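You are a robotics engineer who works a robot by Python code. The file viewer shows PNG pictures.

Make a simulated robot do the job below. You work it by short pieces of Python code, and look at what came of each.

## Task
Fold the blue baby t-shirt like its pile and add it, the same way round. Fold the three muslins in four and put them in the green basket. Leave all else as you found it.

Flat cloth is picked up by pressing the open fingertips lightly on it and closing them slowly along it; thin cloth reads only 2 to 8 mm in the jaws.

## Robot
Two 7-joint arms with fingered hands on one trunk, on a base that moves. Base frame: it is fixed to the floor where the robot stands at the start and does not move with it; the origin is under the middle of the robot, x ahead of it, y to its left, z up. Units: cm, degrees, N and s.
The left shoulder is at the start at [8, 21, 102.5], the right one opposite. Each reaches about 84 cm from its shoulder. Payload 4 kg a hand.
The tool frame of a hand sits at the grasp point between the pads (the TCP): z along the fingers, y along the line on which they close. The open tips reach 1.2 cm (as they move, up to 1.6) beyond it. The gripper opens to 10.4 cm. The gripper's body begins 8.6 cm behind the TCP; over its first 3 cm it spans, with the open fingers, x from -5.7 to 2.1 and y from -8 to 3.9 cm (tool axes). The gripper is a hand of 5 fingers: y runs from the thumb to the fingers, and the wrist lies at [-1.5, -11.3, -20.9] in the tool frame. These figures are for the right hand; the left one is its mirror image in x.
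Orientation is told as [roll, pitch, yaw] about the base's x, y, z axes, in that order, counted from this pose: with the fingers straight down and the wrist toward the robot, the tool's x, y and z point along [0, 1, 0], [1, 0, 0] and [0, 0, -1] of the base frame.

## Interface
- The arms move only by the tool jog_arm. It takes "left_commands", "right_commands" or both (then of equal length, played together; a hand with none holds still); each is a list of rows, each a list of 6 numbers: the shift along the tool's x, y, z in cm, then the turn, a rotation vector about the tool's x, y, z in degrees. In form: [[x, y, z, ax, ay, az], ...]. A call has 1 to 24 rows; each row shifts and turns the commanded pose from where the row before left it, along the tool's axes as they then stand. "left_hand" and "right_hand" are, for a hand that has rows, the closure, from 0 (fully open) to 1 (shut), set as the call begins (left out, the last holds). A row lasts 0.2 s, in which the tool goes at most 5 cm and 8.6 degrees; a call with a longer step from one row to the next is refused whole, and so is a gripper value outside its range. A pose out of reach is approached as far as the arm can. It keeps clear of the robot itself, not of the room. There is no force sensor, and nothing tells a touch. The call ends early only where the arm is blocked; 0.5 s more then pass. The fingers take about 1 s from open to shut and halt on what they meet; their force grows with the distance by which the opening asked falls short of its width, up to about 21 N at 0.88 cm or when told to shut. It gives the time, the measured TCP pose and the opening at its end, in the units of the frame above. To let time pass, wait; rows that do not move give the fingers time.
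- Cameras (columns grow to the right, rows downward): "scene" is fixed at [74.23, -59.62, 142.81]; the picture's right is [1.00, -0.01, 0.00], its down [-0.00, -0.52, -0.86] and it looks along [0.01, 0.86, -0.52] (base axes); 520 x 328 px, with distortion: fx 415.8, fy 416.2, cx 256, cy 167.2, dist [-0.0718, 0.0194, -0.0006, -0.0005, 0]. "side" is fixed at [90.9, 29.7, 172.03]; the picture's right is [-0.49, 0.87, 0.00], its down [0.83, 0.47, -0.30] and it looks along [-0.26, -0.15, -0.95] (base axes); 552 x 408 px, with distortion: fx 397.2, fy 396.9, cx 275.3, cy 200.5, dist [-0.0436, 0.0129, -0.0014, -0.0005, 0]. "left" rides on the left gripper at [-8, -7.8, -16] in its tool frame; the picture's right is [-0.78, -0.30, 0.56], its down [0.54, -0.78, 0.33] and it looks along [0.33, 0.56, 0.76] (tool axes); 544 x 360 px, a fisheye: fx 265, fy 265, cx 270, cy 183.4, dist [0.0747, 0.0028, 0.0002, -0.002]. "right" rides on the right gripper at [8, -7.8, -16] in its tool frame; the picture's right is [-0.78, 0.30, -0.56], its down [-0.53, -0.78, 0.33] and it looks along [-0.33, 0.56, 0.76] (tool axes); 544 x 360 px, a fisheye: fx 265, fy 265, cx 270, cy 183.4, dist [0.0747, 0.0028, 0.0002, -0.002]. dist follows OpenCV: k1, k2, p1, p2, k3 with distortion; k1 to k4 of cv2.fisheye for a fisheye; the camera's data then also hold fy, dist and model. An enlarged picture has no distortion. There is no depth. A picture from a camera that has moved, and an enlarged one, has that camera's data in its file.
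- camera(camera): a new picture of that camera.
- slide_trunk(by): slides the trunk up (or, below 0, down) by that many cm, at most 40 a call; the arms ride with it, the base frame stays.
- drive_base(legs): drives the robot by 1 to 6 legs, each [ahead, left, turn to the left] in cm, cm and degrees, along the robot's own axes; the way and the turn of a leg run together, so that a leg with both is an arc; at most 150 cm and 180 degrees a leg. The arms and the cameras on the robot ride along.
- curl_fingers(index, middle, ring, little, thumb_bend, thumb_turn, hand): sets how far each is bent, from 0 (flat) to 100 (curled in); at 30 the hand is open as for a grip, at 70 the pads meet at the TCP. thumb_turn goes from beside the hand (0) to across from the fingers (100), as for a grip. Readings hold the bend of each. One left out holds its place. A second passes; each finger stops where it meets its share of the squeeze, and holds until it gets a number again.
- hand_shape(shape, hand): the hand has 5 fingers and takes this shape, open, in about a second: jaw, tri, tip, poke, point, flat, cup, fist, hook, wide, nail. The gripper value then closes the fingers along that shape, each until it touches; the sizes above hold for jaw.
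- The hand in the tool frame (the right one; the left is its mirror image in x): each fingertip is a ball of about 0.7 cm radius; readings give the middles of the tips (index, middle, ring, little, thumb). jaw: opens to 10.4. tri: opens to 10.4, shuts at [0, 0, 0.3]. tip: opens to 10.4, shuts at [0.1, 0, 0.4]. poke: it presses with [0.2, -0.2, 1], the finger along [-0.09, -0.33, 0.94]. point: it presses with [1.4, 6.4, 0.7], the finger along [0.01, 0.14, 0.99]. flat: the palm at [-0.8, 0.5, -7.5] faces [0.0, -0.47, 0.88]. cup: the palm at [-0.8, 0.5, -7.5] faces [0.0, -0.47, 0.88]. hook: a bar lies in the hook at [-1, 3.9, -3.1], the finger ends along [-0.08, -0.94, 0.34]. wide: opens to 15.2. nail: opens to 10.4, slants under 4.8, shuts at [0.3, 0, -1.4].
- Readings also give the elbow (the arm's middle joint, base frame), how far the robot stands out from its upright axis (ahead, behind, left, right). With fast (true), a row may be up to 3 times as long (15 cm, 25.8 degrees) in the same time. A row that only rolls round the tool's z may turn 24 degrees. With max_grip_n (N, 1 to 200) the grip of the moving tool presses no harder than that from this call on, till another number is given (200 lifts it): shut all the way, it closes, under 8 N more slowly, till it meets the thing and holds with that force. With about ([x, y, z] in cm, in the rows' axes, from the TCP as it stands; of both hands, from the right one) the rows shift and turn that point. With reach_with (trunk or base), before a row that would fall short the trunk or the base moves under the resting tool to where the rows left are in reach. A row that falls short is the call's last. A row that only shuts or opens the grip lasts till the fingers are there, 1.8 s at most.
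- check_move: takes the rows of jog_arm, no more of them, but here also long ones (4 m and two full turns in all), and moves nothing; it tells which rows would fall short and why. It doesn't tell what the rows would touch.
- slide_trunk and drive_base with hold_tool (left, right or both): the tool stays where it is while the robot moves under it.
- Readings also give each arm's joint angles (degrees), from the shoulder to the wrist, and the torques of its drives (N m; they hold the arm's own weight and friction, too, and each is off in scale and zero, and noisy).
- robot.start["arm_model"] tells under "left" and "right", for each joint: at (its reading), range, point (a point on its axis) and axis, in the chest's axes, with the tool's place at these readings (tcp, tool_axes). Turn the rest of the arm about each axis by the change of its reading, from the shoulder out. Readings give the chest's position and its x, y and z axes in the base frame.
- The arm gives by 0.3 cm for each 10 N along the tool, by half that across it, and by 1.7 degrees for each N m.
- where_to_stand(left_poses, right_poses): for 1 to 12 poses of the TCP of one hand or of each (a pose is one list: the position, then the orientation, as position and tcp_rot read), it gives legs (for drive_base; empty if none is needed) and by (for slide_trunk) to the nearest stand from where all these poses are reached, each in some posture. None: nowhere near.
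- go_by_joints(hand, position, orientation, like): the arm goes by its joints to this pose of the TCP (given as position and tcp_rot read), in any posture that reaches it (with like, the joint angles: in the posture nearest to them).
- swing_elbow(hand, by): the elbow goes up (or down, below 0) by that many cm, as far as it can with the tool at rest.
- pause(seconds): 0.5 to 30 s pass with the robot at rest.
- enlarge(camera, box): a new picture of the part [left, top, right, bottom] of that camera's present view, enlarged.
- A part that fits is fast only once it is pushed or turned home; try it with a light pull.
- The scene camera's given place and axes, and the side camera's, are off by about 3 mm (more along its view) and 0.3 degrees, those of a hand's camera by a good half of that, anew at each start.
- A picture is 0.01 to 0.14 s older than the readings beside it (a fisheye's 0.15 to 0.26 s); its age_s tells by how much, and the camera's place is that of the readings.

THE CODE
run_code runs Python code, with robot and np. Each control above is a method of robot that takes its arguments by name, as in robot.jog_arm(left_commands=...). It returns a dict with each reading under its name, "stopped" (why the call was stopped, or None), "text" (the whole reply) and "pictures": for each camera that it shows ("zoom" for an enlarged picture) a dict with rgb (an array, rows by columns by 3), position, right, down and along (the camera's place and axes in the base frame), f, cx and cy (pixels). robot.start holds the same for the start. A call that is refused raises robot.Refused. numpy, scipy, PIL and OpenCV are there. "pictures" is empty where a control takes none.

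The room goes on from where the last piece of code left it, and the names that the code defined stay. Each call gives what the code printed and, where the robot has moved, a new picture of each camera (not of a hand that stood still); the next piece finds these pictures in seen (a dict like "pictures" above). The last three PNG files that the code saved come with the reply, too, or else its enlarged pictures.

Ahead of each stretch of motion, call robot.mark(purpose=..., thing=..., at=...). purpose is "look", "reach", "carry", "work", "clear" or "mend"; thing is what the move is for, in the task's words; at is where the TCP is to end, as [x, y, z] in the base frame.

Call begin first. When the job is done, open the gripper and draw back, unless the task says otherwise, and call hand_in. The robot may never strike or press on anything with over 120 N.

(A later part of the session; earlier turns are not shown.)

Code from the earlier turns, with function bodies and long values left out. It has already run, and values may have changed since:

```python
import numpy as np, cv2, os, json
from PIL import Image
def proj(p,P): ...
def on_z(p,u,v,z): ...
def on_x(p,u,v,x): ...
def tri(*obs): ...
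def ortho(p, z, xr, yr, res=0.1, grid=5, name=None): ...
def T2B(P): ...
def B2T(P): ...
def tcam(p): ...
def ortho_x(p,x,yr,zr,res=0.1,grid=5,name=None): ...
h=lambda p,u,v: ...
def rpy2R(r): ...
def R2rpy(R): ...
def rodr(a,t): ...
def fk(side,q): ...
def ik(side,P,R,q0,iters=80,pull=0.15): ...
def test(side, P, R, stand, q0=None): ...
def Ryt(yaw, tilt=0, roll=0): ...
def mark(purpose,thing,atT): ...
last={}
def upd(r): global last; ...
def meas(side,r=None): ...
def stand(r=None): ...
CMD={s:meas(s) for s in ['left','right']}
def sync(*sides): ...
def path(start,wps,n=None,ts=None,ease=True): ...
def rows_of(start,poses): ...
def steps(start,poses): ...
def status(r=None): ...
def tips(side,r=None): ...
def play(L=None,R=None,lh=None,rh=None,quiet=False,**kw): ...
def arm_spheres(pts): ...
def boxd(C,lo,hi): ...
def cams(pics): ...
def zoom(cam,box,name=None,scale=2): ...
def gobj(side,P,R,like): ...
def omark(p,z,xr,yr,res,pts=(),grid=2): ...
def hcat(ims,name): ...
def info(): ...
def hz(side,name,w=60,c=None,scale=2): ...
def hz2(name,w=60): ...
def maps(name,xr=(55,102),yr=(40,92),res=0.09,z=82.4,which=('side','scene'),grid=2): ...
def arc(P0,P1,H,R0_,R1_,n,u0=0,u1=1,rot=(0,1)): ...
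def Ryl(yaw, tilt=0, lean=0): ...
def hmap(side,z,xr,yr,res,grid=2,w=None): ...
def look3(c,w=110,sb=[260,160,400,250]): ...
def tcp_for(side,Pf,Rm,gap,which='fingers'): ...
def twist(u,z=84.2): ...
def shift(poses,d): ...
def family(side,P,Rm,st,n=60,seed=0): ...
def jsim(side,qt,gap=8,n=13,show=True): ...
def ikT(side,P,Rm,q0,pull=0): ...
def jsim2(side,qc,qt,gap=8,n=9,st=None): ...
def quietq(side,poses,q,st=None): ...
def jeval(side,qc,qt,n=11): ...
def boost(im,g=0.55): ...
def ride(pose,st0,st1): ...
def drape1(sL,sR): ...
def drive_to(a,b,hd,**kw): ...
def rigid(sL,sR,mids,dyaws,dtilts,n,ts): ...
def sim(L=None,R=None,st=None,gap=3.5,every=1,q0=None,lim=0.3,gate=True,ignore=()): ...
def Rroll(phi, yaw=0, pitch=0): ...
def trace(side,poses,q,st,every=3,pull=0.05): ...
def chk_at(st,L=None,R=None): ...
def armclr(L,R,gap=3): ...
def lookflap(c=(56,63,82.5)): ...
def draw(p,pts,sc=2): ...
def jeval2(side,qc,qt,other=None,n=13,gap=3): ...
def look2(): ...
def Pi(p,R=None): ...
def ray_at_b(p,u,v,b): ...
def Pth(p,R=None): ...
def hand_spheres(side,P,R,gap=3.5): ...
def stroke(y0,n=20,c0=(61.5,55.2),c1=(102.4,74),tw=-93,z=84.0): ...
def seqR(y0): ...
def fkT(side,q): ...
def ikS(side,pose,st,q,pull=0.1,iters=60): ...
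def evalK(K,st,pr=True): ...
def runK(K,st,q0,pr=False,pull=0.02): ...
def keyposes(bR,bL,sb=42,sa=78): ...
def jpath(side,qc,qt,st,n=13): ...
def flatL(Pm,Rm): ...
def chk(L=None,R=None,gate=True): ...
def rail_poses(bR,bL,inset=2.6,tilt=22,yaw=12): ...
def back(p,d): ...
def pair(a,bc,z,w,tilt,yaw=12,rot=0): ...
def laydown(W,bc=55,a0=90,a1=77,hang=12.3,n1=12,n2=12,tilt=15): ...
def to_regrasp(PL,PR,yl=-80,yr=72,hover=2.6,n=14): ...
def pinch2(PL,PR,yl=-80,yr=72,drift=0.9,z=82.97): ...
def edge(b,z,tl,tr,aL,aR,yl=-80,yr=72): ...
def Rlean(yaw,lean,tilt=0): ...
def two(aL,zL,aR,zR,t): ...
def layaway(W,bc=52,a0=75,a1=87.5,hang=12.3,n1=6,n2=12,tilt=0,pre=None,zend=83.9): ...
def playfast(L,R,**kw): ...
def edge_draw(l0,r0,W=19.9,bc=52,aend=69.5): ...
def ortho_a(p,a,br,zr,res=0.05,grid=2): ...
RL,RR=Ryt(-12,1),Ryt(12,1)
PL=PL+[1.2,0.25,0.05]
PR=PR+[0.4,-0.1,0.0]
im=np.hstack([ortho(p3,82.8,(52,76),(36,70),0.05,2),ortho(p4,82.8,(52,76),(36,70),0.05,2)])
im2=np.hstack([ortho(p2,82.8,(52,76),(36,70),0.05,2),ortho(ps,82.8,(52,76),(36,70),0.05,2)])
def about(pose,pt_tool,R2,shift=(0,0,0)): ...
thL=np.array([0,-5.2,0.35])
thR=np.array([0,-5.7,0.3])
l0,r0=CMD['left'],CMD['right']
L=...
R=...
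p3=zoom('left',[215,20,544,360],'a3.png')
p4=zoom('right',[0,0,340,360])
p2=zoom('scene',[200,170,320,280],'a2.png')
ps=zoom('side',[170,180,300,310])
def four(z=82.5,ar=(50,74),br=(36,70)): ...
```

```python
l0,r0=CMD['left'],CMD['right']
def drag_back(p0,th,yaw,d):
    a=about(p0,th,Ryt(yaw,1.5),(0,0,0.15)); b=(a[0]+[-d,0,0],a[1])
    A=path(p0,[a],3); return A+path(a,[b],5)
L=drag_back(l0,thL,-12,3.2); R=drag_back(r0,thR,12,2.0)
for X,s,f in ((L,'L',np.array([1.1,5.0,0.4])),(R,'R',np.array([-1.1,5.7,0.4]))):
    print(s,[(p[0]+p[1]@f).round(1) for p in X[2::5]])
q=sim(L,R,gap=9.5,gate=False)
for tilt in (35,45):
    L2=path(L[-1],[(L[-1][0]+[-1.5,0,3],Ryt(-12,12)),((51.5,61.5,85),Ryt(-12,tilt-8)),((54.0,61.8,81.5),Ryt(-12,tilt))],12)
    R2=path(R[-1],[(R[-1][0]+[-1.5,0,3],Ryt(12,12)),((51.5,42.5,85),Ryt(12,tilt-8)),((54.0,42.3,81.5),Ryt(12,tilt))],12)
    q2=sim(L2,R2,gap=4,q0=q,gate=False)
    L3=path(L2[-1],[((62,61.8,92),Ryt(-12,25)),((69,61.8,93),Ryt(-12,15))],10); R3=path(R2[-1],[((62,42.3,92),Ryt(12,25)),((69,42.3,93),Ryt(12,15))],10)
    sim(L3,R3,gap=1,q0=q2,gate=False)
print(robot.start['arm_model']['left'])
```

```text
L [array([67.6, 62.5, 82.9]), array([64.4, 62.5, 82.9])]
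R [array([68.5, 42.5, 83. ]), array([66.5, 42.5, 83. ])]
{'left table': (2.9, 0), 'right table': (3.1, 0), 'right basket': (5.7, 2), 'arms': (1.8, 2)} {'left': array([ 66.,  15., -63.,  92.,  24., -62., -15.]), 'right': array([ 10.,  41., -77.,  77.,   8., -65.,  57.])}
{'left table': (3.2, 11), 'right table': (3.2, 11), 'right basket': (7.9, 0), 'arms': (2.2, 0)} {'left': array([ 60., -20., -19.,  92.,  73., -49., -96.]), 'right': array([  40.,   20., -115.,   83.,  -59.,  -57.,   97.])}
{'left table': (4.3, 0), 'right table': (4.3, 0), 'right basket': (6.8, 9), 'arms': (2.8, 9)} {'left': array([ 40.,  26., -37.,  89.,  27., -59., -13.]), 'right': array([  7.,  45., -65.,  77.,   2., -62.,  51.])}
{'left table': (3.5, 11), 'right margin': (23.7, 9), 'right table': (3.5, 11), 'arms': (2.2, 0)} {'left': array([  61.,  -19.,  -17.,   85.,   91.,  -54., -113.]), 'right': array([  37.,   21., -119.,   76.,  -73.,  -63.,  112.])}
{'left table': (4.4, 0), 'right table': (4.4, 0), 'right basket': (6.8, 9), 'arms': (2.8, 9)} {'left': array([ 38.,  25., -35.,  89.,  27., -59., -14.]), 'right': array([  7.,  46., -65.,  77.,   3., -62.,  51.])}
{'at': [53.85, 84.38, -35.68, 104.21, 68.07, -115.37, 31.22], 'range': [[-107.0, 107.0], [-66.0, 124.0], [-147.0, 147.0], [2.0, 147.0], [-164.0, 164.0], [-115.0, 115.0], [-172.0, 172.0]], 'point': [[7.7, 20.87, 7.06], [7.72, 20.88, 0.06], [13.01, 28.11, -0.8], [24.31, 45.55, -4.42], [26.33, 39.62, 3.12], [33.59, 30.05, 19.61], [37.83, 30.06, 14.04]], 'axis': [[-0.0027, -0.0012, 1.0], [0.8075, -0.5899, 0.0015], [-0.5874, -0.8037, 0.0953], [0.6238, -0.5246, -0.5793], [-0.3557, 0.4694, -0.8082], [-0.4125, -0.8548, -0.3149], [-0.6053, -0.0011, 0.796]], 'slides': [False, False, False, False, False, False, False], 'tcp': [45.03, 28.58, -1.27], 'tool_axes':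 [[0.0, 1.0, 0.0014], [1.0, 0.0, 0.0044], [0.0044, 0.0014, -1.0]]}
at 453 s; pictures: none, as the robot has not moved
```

```python
def drag_back(p0,th,yaw,d,dz):
    a=about(p0,th,Ryt(yaw,0.5),(0,0,dz)); b=(a[0]+[-d,0,0],a[1])
    A=path(p0,[a],3); return A+path(a,[b],5)
L=drag_back(l0,thL,-12,3.2,0.15); R=drag_back(r0,thR,12,2.0,0.25)
L2=path(L[-1],[(L[-1][0]+[0,0,1.0],Ryt(-12,1)),(L[-1][0]+[-2.0,-0.3,3.2],Ryt(-12,10)),((53.2,62.2,86),Ryt(-12,30)),((52.6,62.2,83.3),Ryt(-12,42))],12)
R2=path(R[-1],[(R[-1][0]+[0,0,1.0],Ryt(12,1)),(R[-1][0]+[-2.0,0,3.2],Ryt(12,10)),((53.2,41.9,86),Ryt(12,30)),((52.6,41.9,83.3),Ryt(12,42))],12)
sim(L+L2,R+R2,gap=8); chk(L+L2,R+R2)
mark('mend','pink muslin',L2[-1][0])
play(L+L2[:4],R+R2[:4],quiet=True)
play(L2[4:],R2[4:],lh=0.7,rh=0.7)
print(np.array(last['left_fingertips']),np.array(last['right_fingertips']))
print(tips('left').round(1),tips('right').round(1))
p3=zoom('left',[215,20,544,360],'a3.png')
p4=zoom('right',[0,0,340,360],'a1.png')
p2=zoom('scene',[180,170,300,280],'a2.png'); ps=zoom('side',[180,170,310,300])
```

```text
{'left table': (3.0, 0), 'right margin': (22.8, 19), 'right table': (3.2, 0), 'right basket': (5.8, 2), 'arms': (1.7, 2)} {'left': array([  61.,  -22.,  -15.,   93.,   83.,  -56., -105.]), 'right': array([  40.,   23., -124.,   84.,  -66.,  -65.,  105.])}
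every row is in reach
t 459.4 stopped None stand [  9.6  37.9   0.  126.1]
 left: P [52.5  61.98 83.06] rpy [  0.  -42.2 -11.9] err [-0.1  -0.22 -0.24] 0.2 gap 4.52 q [  86.  -27.  -27.   93.   74.  -67. -108.] elb [ 15.2  44.4 100.2]
 right: P [52.42 41.71 83.1 ] rpy [ -0.1 -42.   12.1] err [-0.18 -0.19 -0.2 ] 0.1 gap 4.48 q [  39.   26. -126.   84.  -64.  -68.  107.] elb [27.4  7.1 99.6]
[[-0.6  3.   0.5]
 [ 1.1  2.9  0.4]
 [ 2.7  3.1 -0. ]
 [ 4.3  3.3 -1.2]
 [ 0.  -3.1  0.2]] [[ 0.6  2.9  0.3]
 [-1.1  2.9  0.3]
 [-2.6  3.  -0.1]
 [-4.2  3.2 -1.1]
 [ 0.  -3.1  0.3]]
[[54.9 60.9 84.7]
 [55.1 62.6 84.7]
 [55.3 64.2 85.2]
 [55.  65.8 86.2]
 [50.4 62.4 80.8]] [[54.6 42.8 84.8]
 [55.  41.1 84.8]
 [55.1 39.6 85.2]
 [54.9 38.  86.1]
 [50.3 41.3 80.8]]
at 459 s; pictures: scene, right, left, side, a3.png, a1.png, a2.png
```

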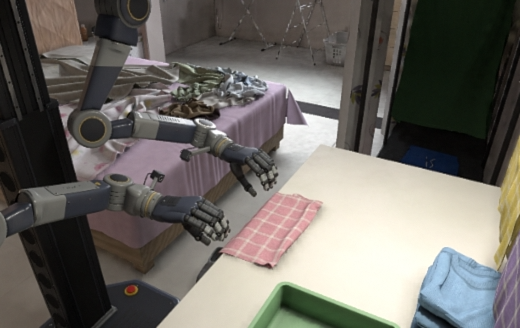

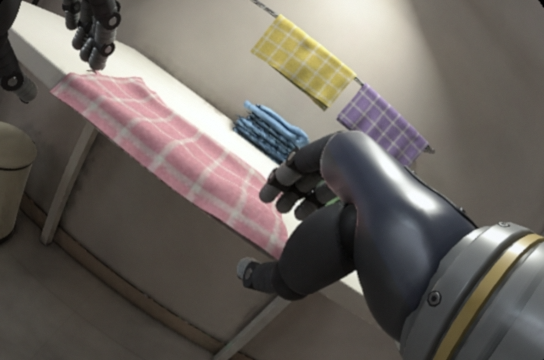

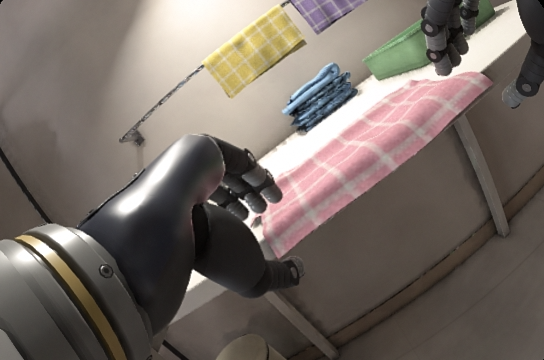

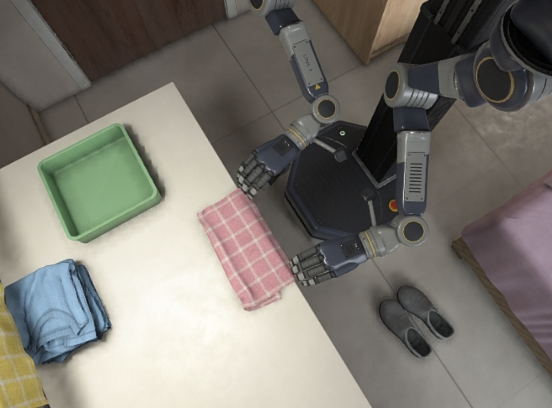

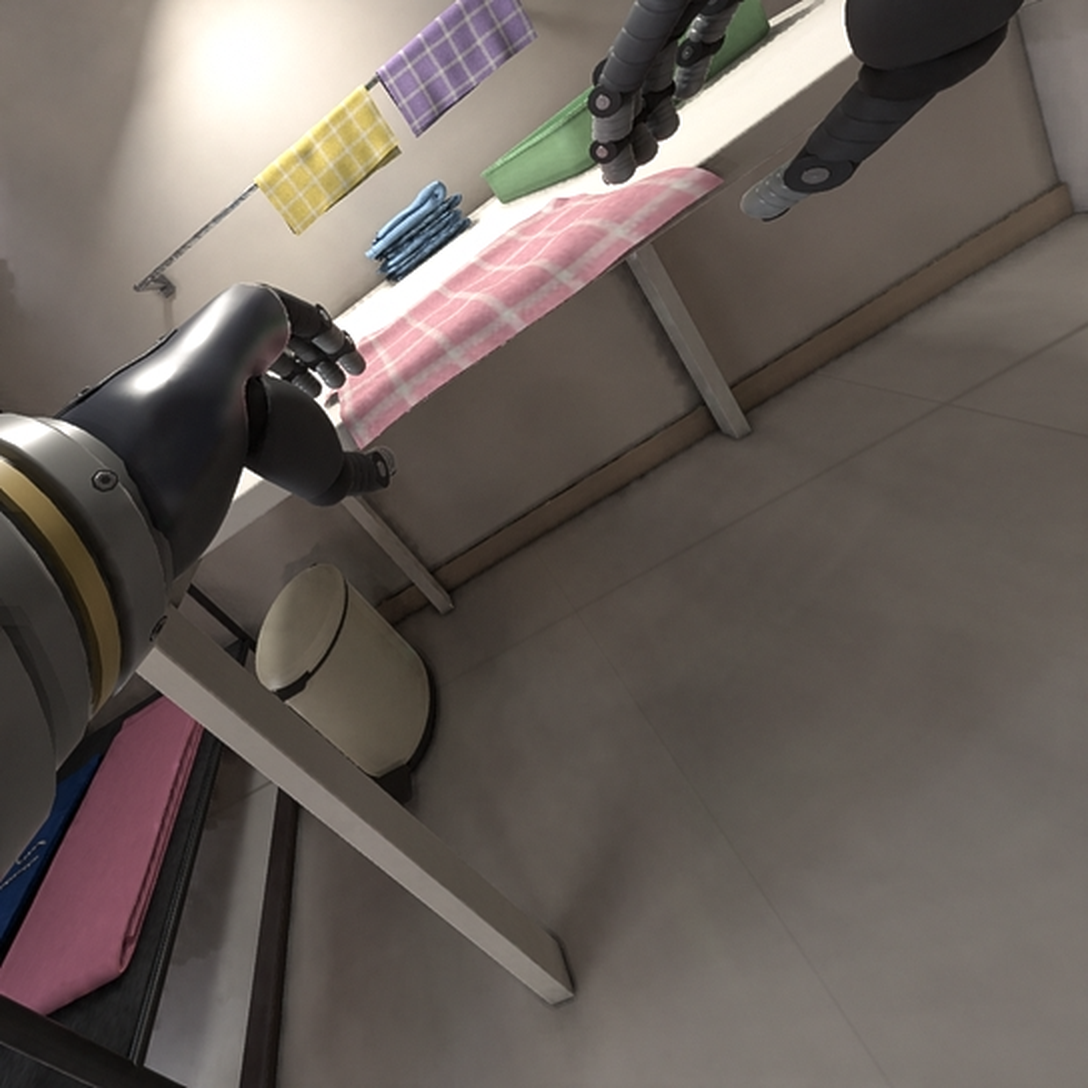

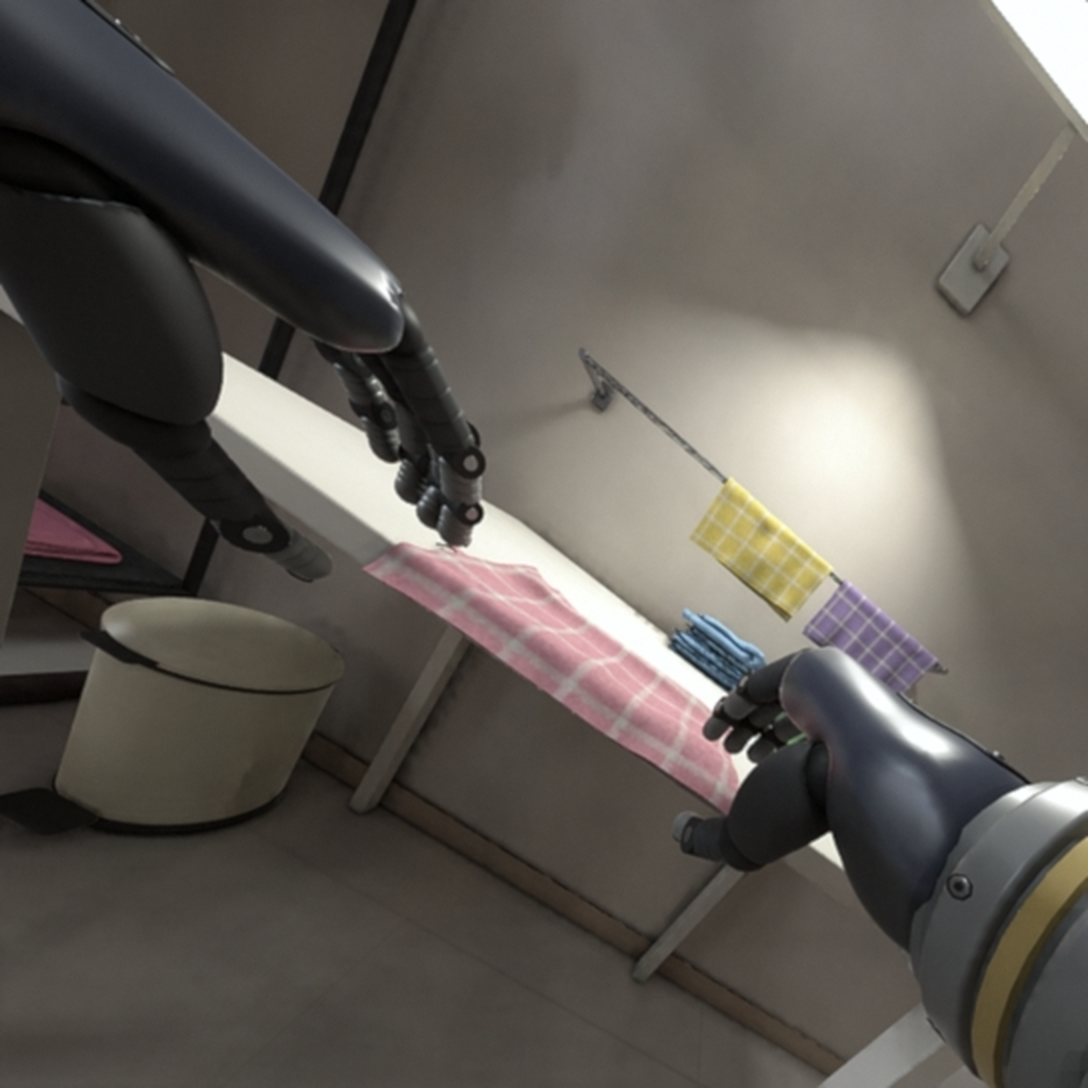

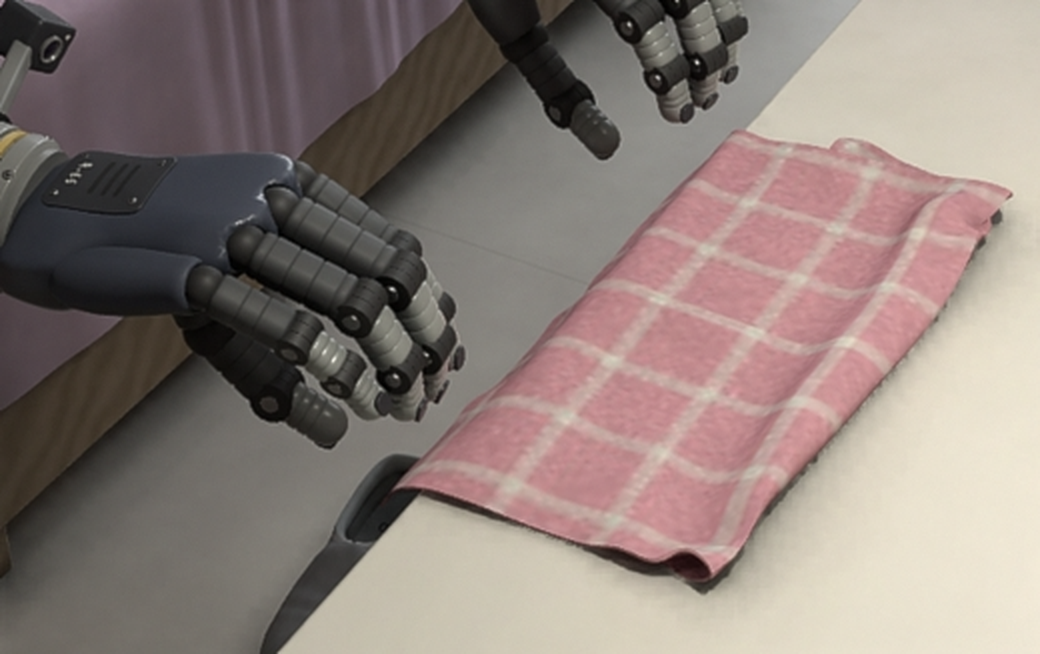

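```python
for a,b in [((360,449),(364,569)),((415,402),(440,612)),((520,328),(560,699)),((580,290),(613,734)),((648,240),(668,773))]:
    print(tri(h(p3,*a),h(p4,*b)))
print('R corner',tri(h(p3,724,181),h(p2,386,495)))
print('top edge L',on_z(*h(p3,225,517),82).round(2),on_z(*h(p4,260,460),82).round(2),on_z(*h(p4,380,540),82).round(2),'R',on_z(*h(p3,760,112),82).round(2),on_z(*h(p4,830,872),82).round(2))
p5=zoom('scene',[208,235,248,275],'a2.png')
p6=hz('left','a3.png',60); p7=hz('right','a1.png',60)
```

```text
(array([54.3, 63.9, 80.6]), [0.04, 0.04])
(array([54. , 59.3, 81.2]), [0.01, 0.01])
(array([55.1, 51.6, 80.7]), [0.04, 0.04])
(array([54.9, 47.8, 80.7]), [0.12, 0.12])
(array([54.8, 43.5, 80.8]), [0.07, 0.07])
R corner (array([54.7, 38.7, 81. ]), [0.15, 0.15])
top edge L [54.6 74.1 82. ] [54.6 70.8 82. ] [55.4 64.8 82. ] R [57.6 32.8 82. ] [54.6 30.4 82. ]
at 459 s; pictures: a2.png, a3.png, a1.png
```

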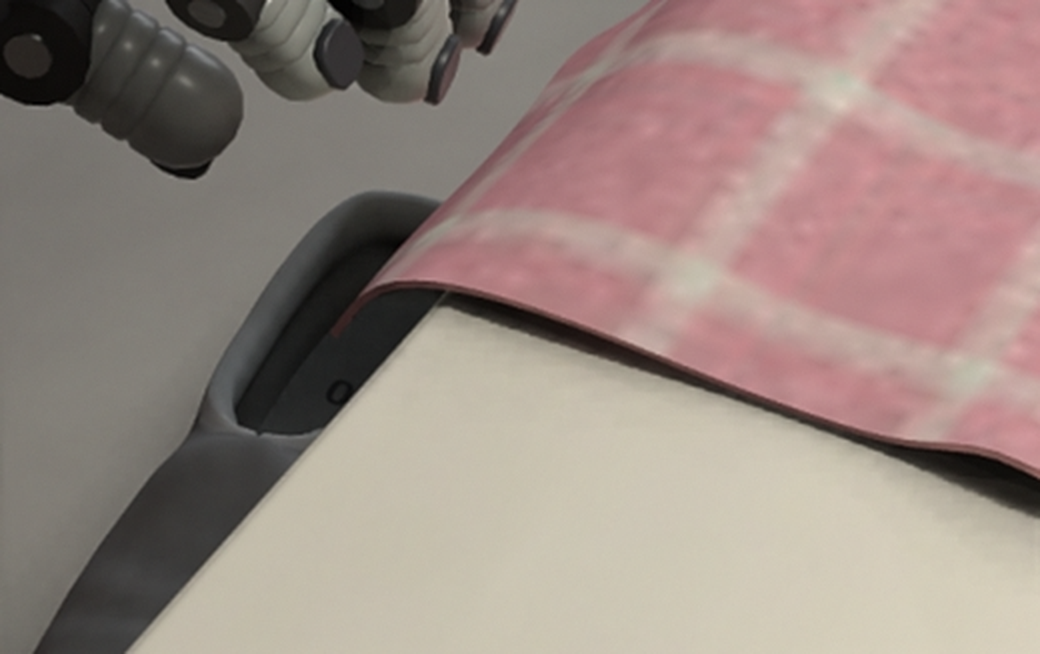

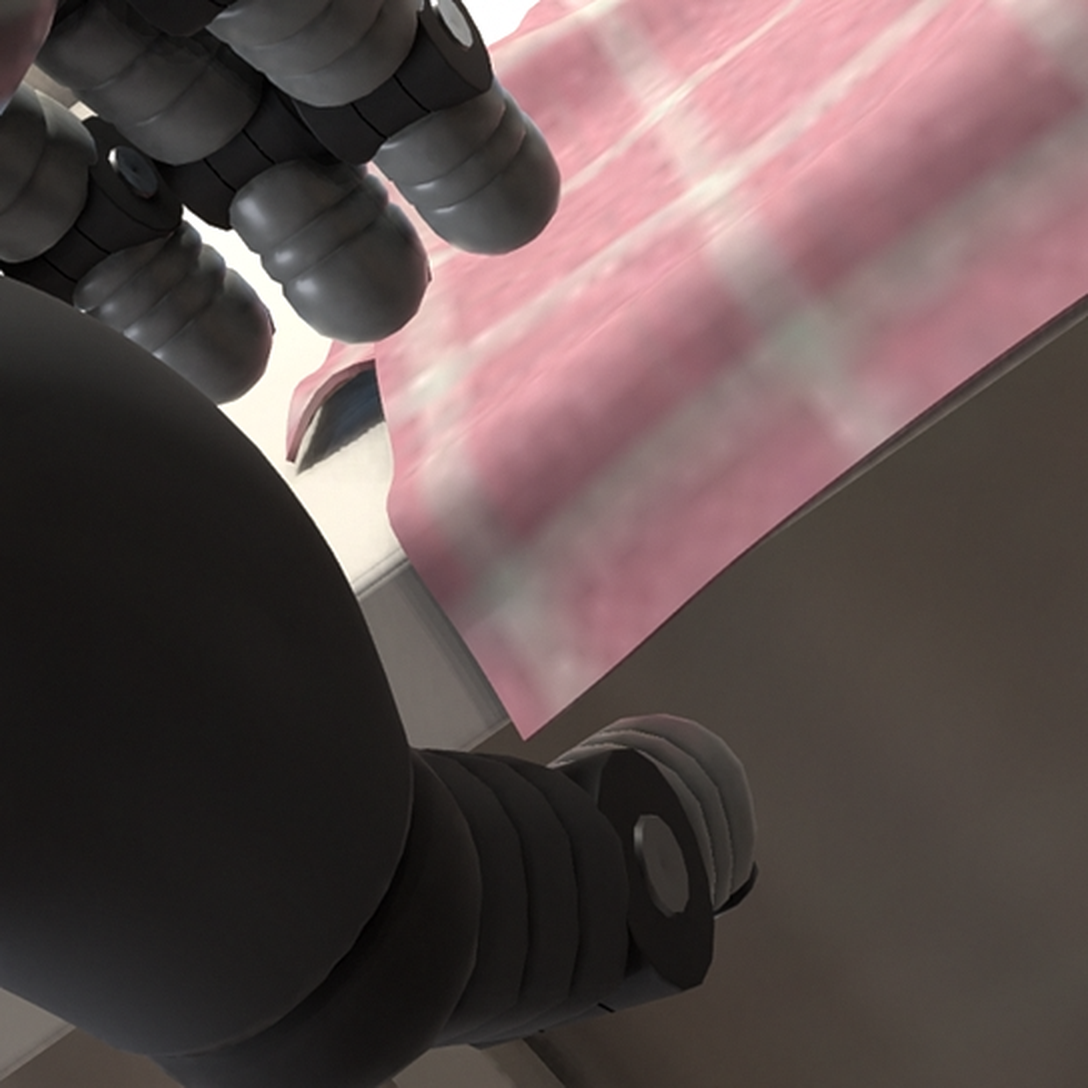

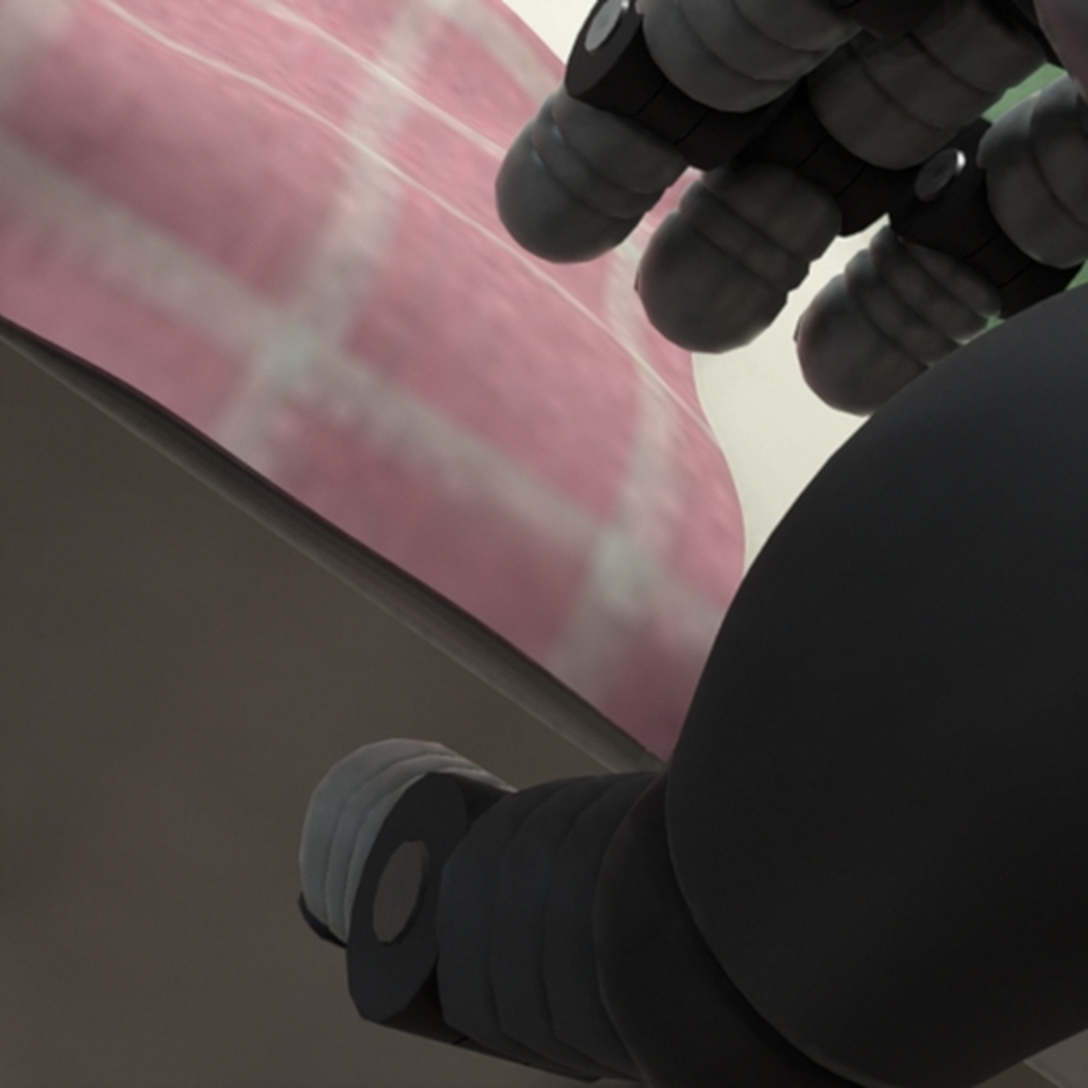

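```python
th=np.array([0,-3.8,0.3])
def thumb_pose(a,b,z,yaw,tilt=45,th=th):
    Rm=Ryt(yaw,tilt); return (np.array([a,b,z])-Rm@th,Rm)
def scoop(s,b,yaw,da):
    w1=[thumb_pose(52.3,b,79.3,yaw),thumb_pose(55.1+da,b,79.1,yaw)]
    w2=[thumb_pose(55.1+da,b,80.3,yaw),thumb_pose(54.85+da,b,81.4,yaw),thumb_pose(54.9+da,b,82.4,yaw)]
    A=path(CMD[s],w1,6); return A+path(A[-1],w2,6)
L=scoop('left',61.8,-12,0.0); R=scoop('right',41.2,12,0.2)
sim(L,R,gap=6.2); chk(L,R)
mark('mend','pink muslin',L[-1][0])
play(L,R,lh=0.6,rh=0.6)
print(tips('left').round(1),tips('right').round(1))
p2=zoom('scene',[195,175,290,275],'a2.png')
p6=hz('left','a3.png',70); p7=hz('right','a1.png',70)
```

```text
{'left table': (2.7, 7), 'right margin': (24.2, 0), 'right table': (2.5, 7), 'arms': (5.2, 2)} {'left': array([  57.,  -16.,  -22.,   90.,   87.,  -46., -103.]), 'right': array([  44.,   17., -111.,   81.,  -75.,  -51.,  102.])}
every row is in reach
t 462.3 stopped None stand [  9.6  37.9   0.  126. ]
 left: P [57.27 61.15 85.28] rpy [  0.1 -44.8 -12.1] err [-0.05 -0.13 -0.02] 0.2 gap 5.97 q [  84.  -22.  -36.   91.   78.  -56. -105.] elb [15.  46.4 99.1]
 right: P [57.38 41.54 85.12] rpy [  0.  -44.8  11.9] err [-0.15 -0.17 -0.18] 0.2 gap 6.06 q [  35.   28. -116.   82.  -64.  -62.  107.] elb [28.5  7.1 99.8]
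[[60.1 60.  87.6]
 [60.3 61.6 87.6]
 [60.3 63.2 88. ]
 [60.1 64.9 89. ]
 [54.9 61.7 82.4]] [[60.1 42.7 87.5]
 [60.4 41.1 87.4]
 [60.6 39.4 87.8]
 [60.2 37.7 88.8]
 [54.9 41.1 82.2]]
at 462 s; pictures: scene, right, left, side, a2.png, a3.png, a1.png
```

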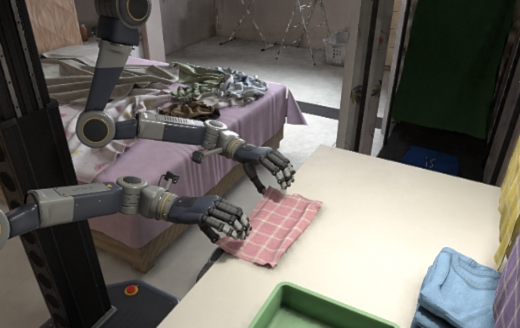

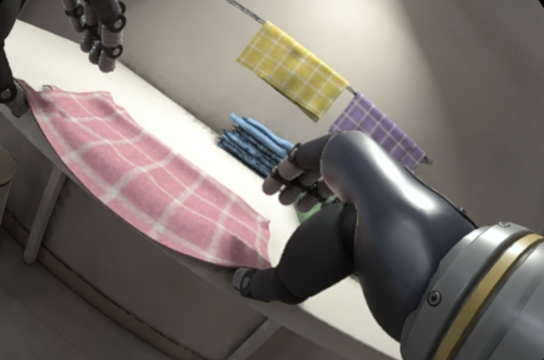

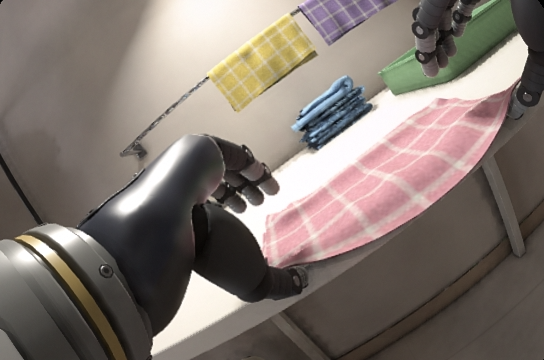

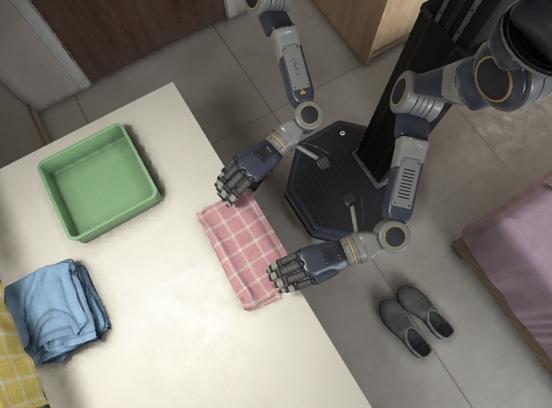

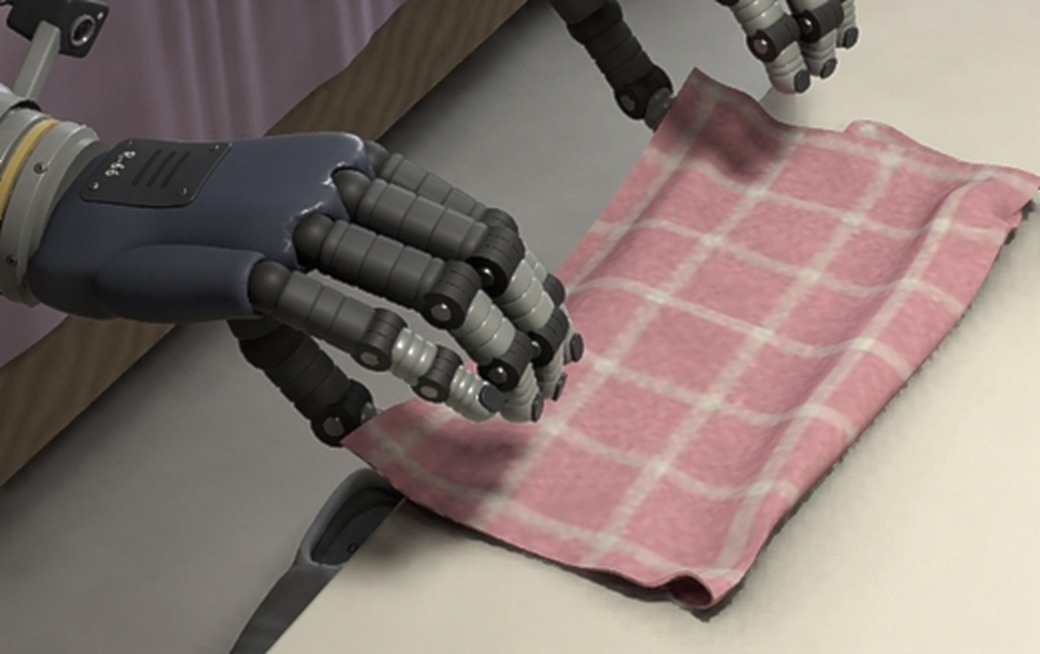

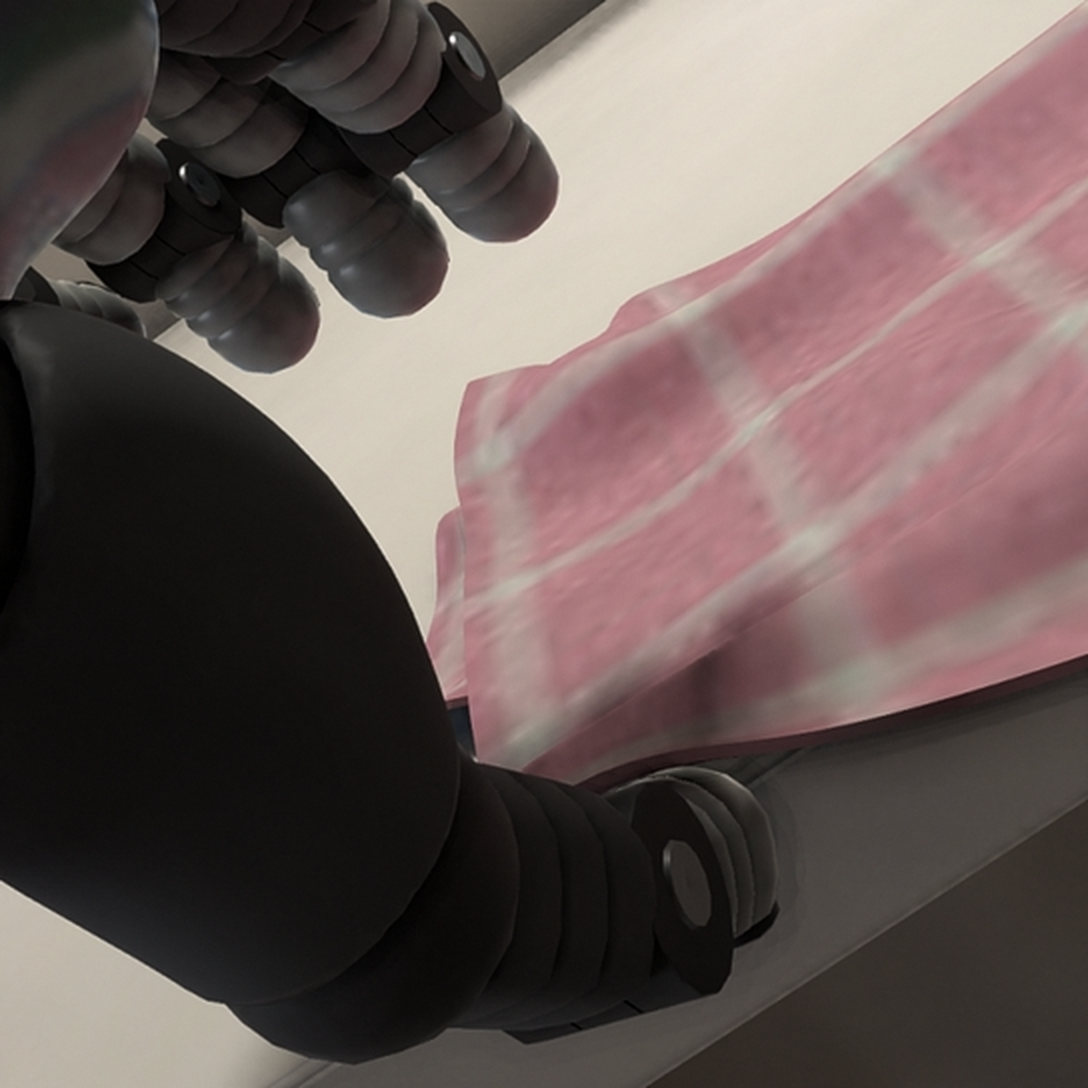

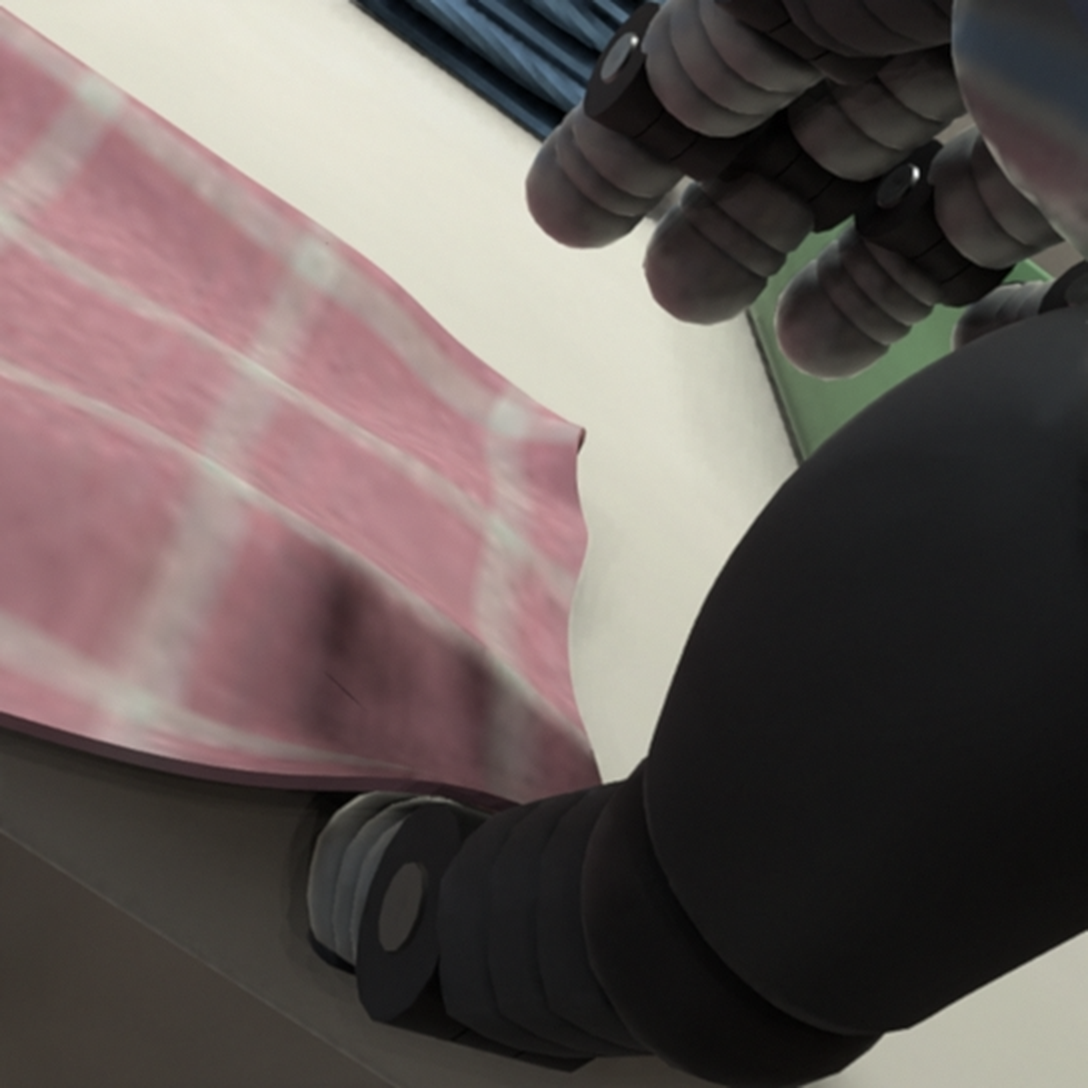

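```python
def drift(s,ds):
    P,Rm=CMD[s]; return [(P-Rm[:,1]*d,Rm) for d in ds]
mark('mend','pink muslin',CMD['left'][0]-CMD['left'][1][:,1]*2.2)
play(drift('left',[0.5,1.1]),drift('right',[0.5,1.1]),lh=0.8,rh=0.8,max_grip_n=5,quiet=True)
print(tips('left').round(1)[[0,4]],tips('right').round(1)[[0,4]])
play(drift('left',[0.4,0.8,1.05,1.05,1.05]),drift('right',[0.4,0.8,1.05,1.05,1.05]),lh=1.0,rh=1.0,max_grip_n=6,quiet=True)
print(tips('left').round(1)[[0,4]],tips('right').round(1)[[0,4]])
l0,r0=CMD['left'],CMD['right']
L=path(l0,[(l0[0]+[1.5,0,3.5],Ryt(-12,41))],4); R=path(r0,[(r0[0]+[1.5,0,3.5],Ryt(12,41))],4)
play(L,R,max_grip_n=8)
p2=zoom('scene',[195,165,300,275],'a2.png')
p3=zoom('left',[215,20,544,360],'a3.png')
p4=zoom('right',[0,0,340,360],'a1.png')
```

```text
[[58.2 60.4 85.8]
 [55.2 61.6 82.7]] [[58.3 42.4 85.7]
 [55.3 41.1 82.4]]
[[56.1 60.6 83.8]
 [55.4 61.5 82.9]] [[56.4 42.  83.8]
 [55.6 41.1 82.7]]
t 466.7 stopped None stand [  9.6  37.9   0.  126. ]
 left: P [57.23 61.44 87.29] rpy [  0.1 -41.4 -11.8] err [-0.1  -0.16  0.01] 0.5 gap 0.0 q [ 81. -22. -37.  98.  70. -54. -94.] elb [14.4 46.6 98.9]
 right: P [57.44 41.38 87.23] rpy [ -0.3 -41.1  12.1] err [-0.09 -0.02 -0.05] 0.3 gap 0.0 q [  37.   29. -114.   89.  -56.  -61.   97.] elb [ 28.9   6.3 100.1]
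at 467 s; pictures: scene, right, left, side, a2.png, a3.png, a1.png
```

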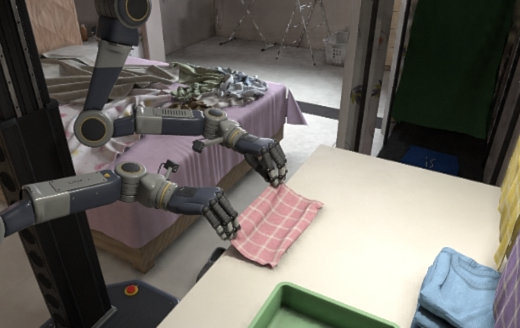

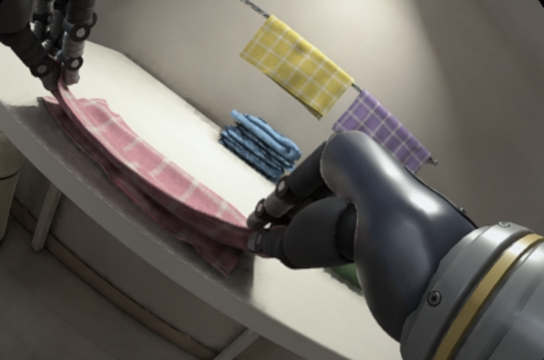

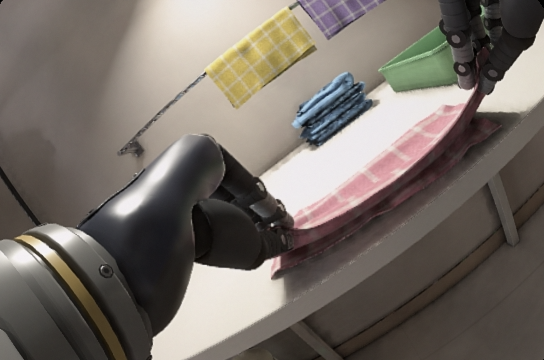

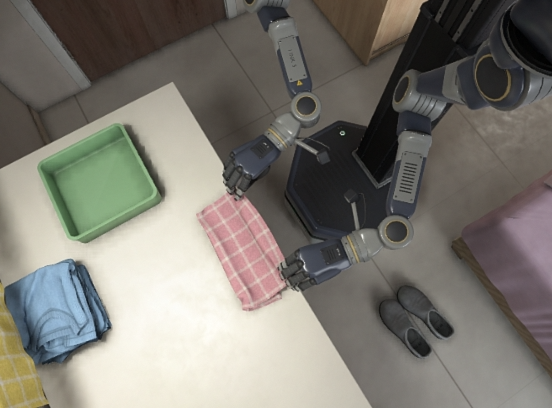

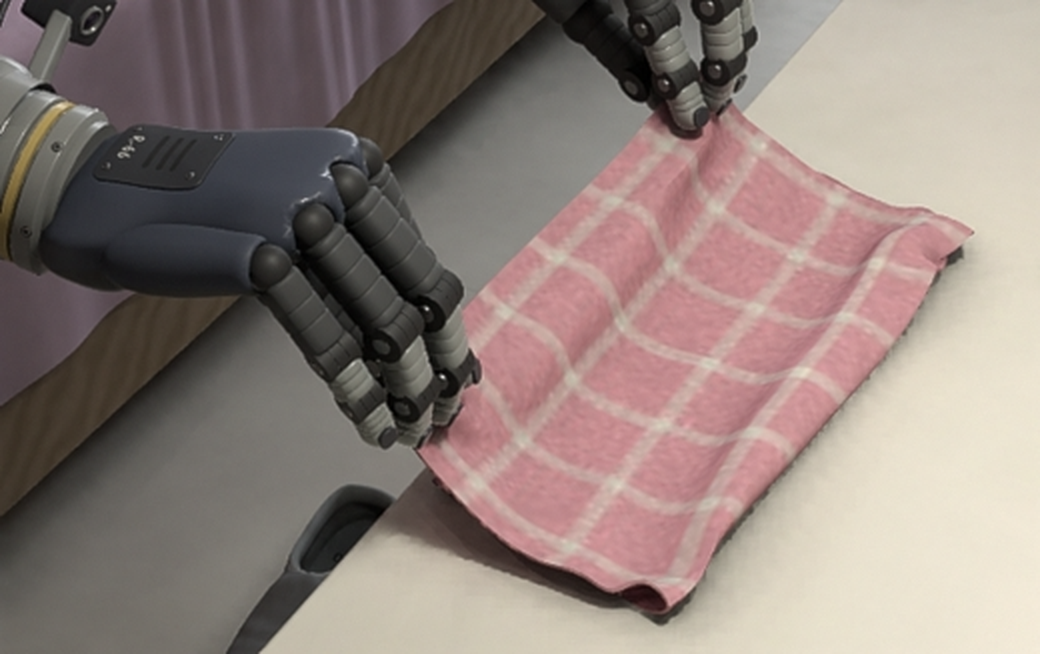

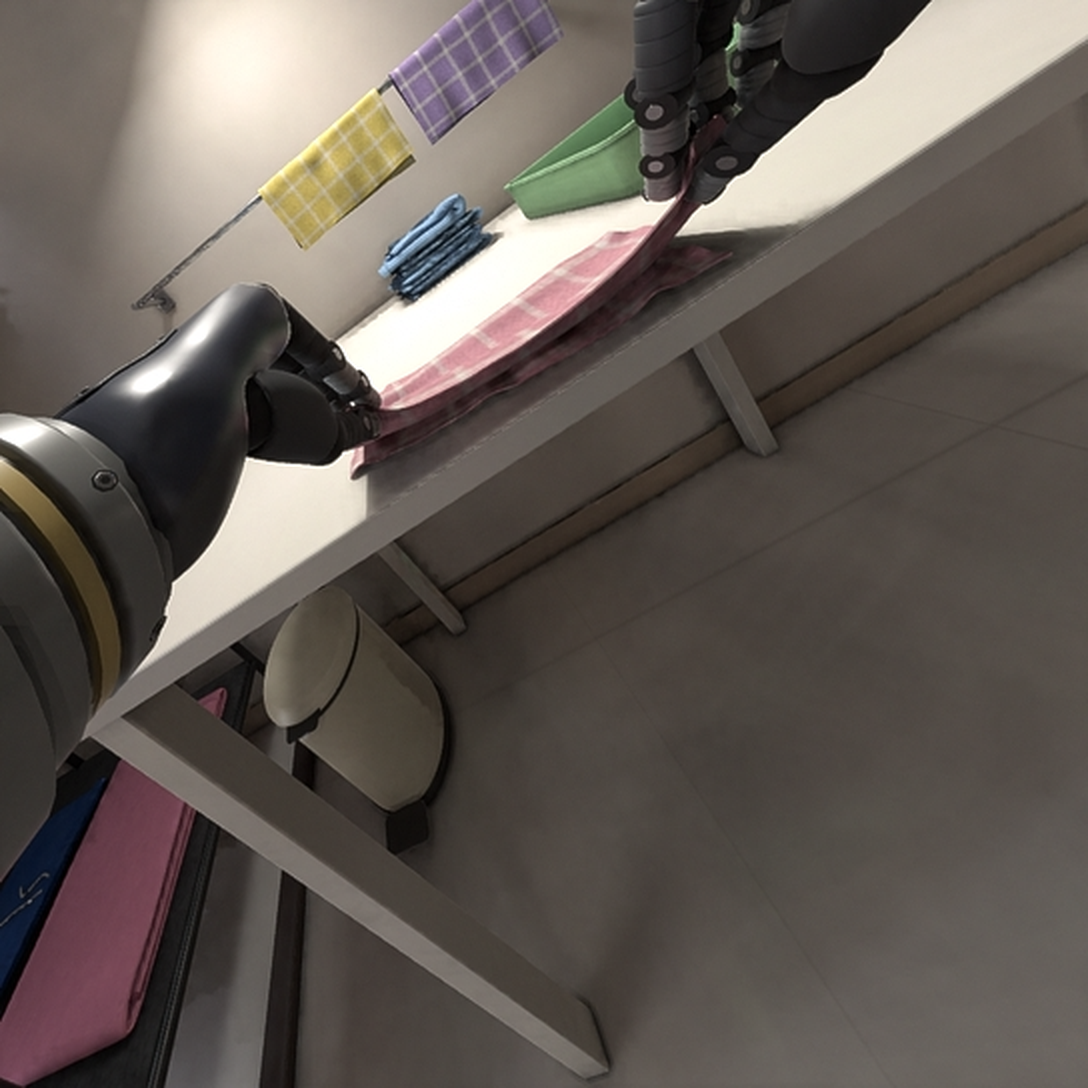

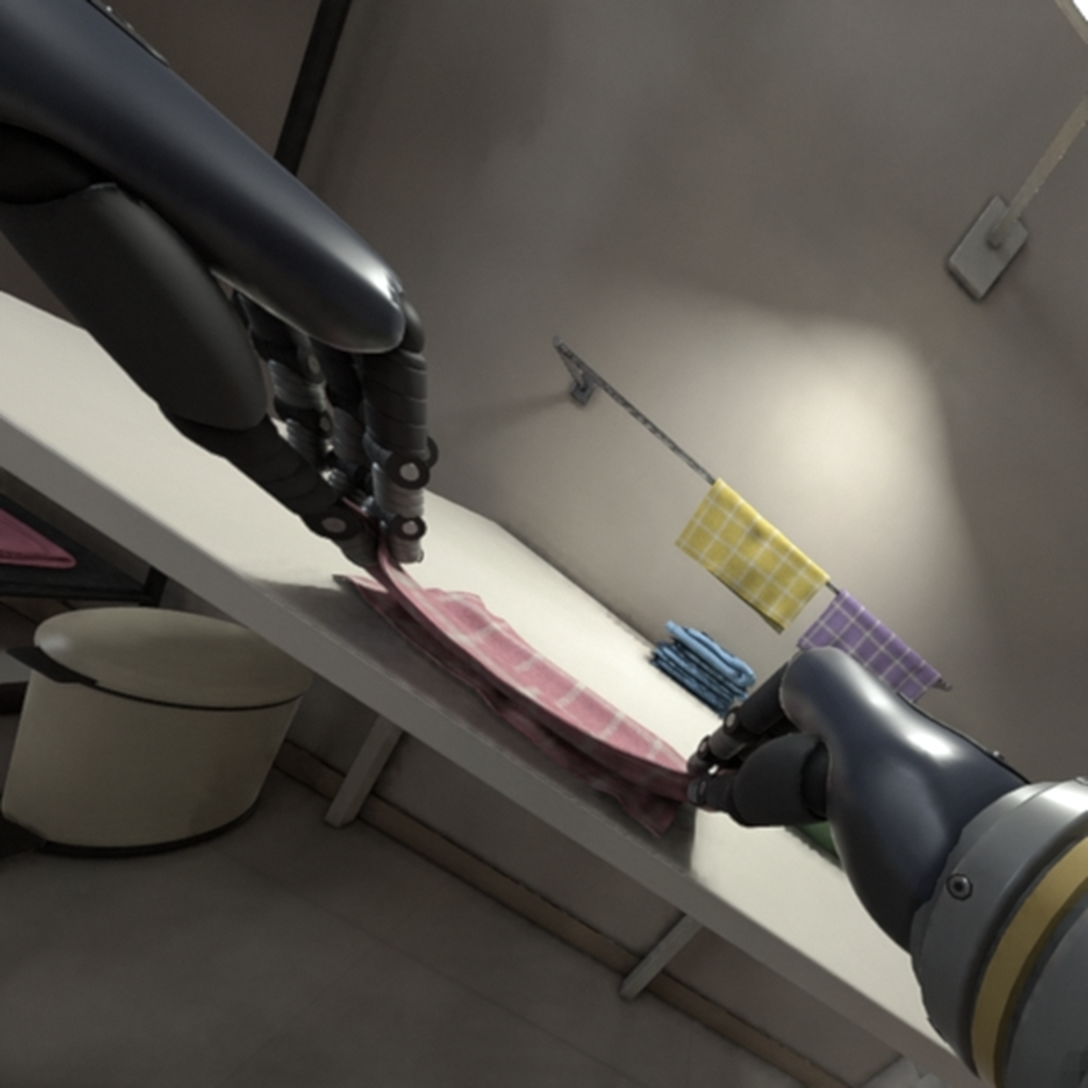

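```python
print(tri(h(p3,352,478),h(p4,335,577)),tri(h(p3,732,256),h(p4,662,837)))
W=20.3
G=[pair(63,51.6,92.3,W,33,12),pair(69.5,51.9,94,W,28,12),pair(75.5,52.2,92,W,24,12)]
L=path(CMD['left'],[g[0] for g in G],12); R=path(CMD['right'],[g[1] for g in G],12)
sim(L,R,gap=0.5); chk(L,R)
mark('mend','pink muslin',L[-1][0])
play(L,R)
p2=zoom('scene',[215,150,345,280],'a2.png')
p3=zoom('left',[215,20,544,360],'a3.png')
p4=zoom('right',[0,0,340,360],'a1.png')
```

```text
(array([59.7, 65. , 82.9]), [0.07, 0.07]) (array([57.3, 41.3, 82.5]), [0.0, 0.0])
{'left table': (6.0, 0), 'right table': (6.0, 0), 'right basket': (5.7, 11), 'arms': (4.5, 11)} {'left': array([ 41.,  33., -45.,  74.,  36., -39., -15.]), 'right': array([  6.,  50., -69.,  64.,  -4., -46.,  61.])}
every row is in reach
t 470.3 stopped None stand [  9.8  38.    0.  126.1]
 left: P [75.41 62.34 92.05] rpy [  0.1 -24.3 -11.9] err [-0.09 -0.01  0.05] 0.3 gap 0.0 q [ 48.  36. -58.  76.  36. -35.  -7.] elb [ 28.   72.5 101.5]
 right: P [75.36 41.92 91.84] rpy [ -0.3 -23.9  12.1] err [-0.14 -0.13 -0.16] 0.3 gap 0.0 q [  9.  54. -78.  66.  -2. -47.  68.] elb [ 41.   11.1 108.1]
at 471 s; pictures: scene, right, left, side, a2.png, a3.png, a1.png
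```

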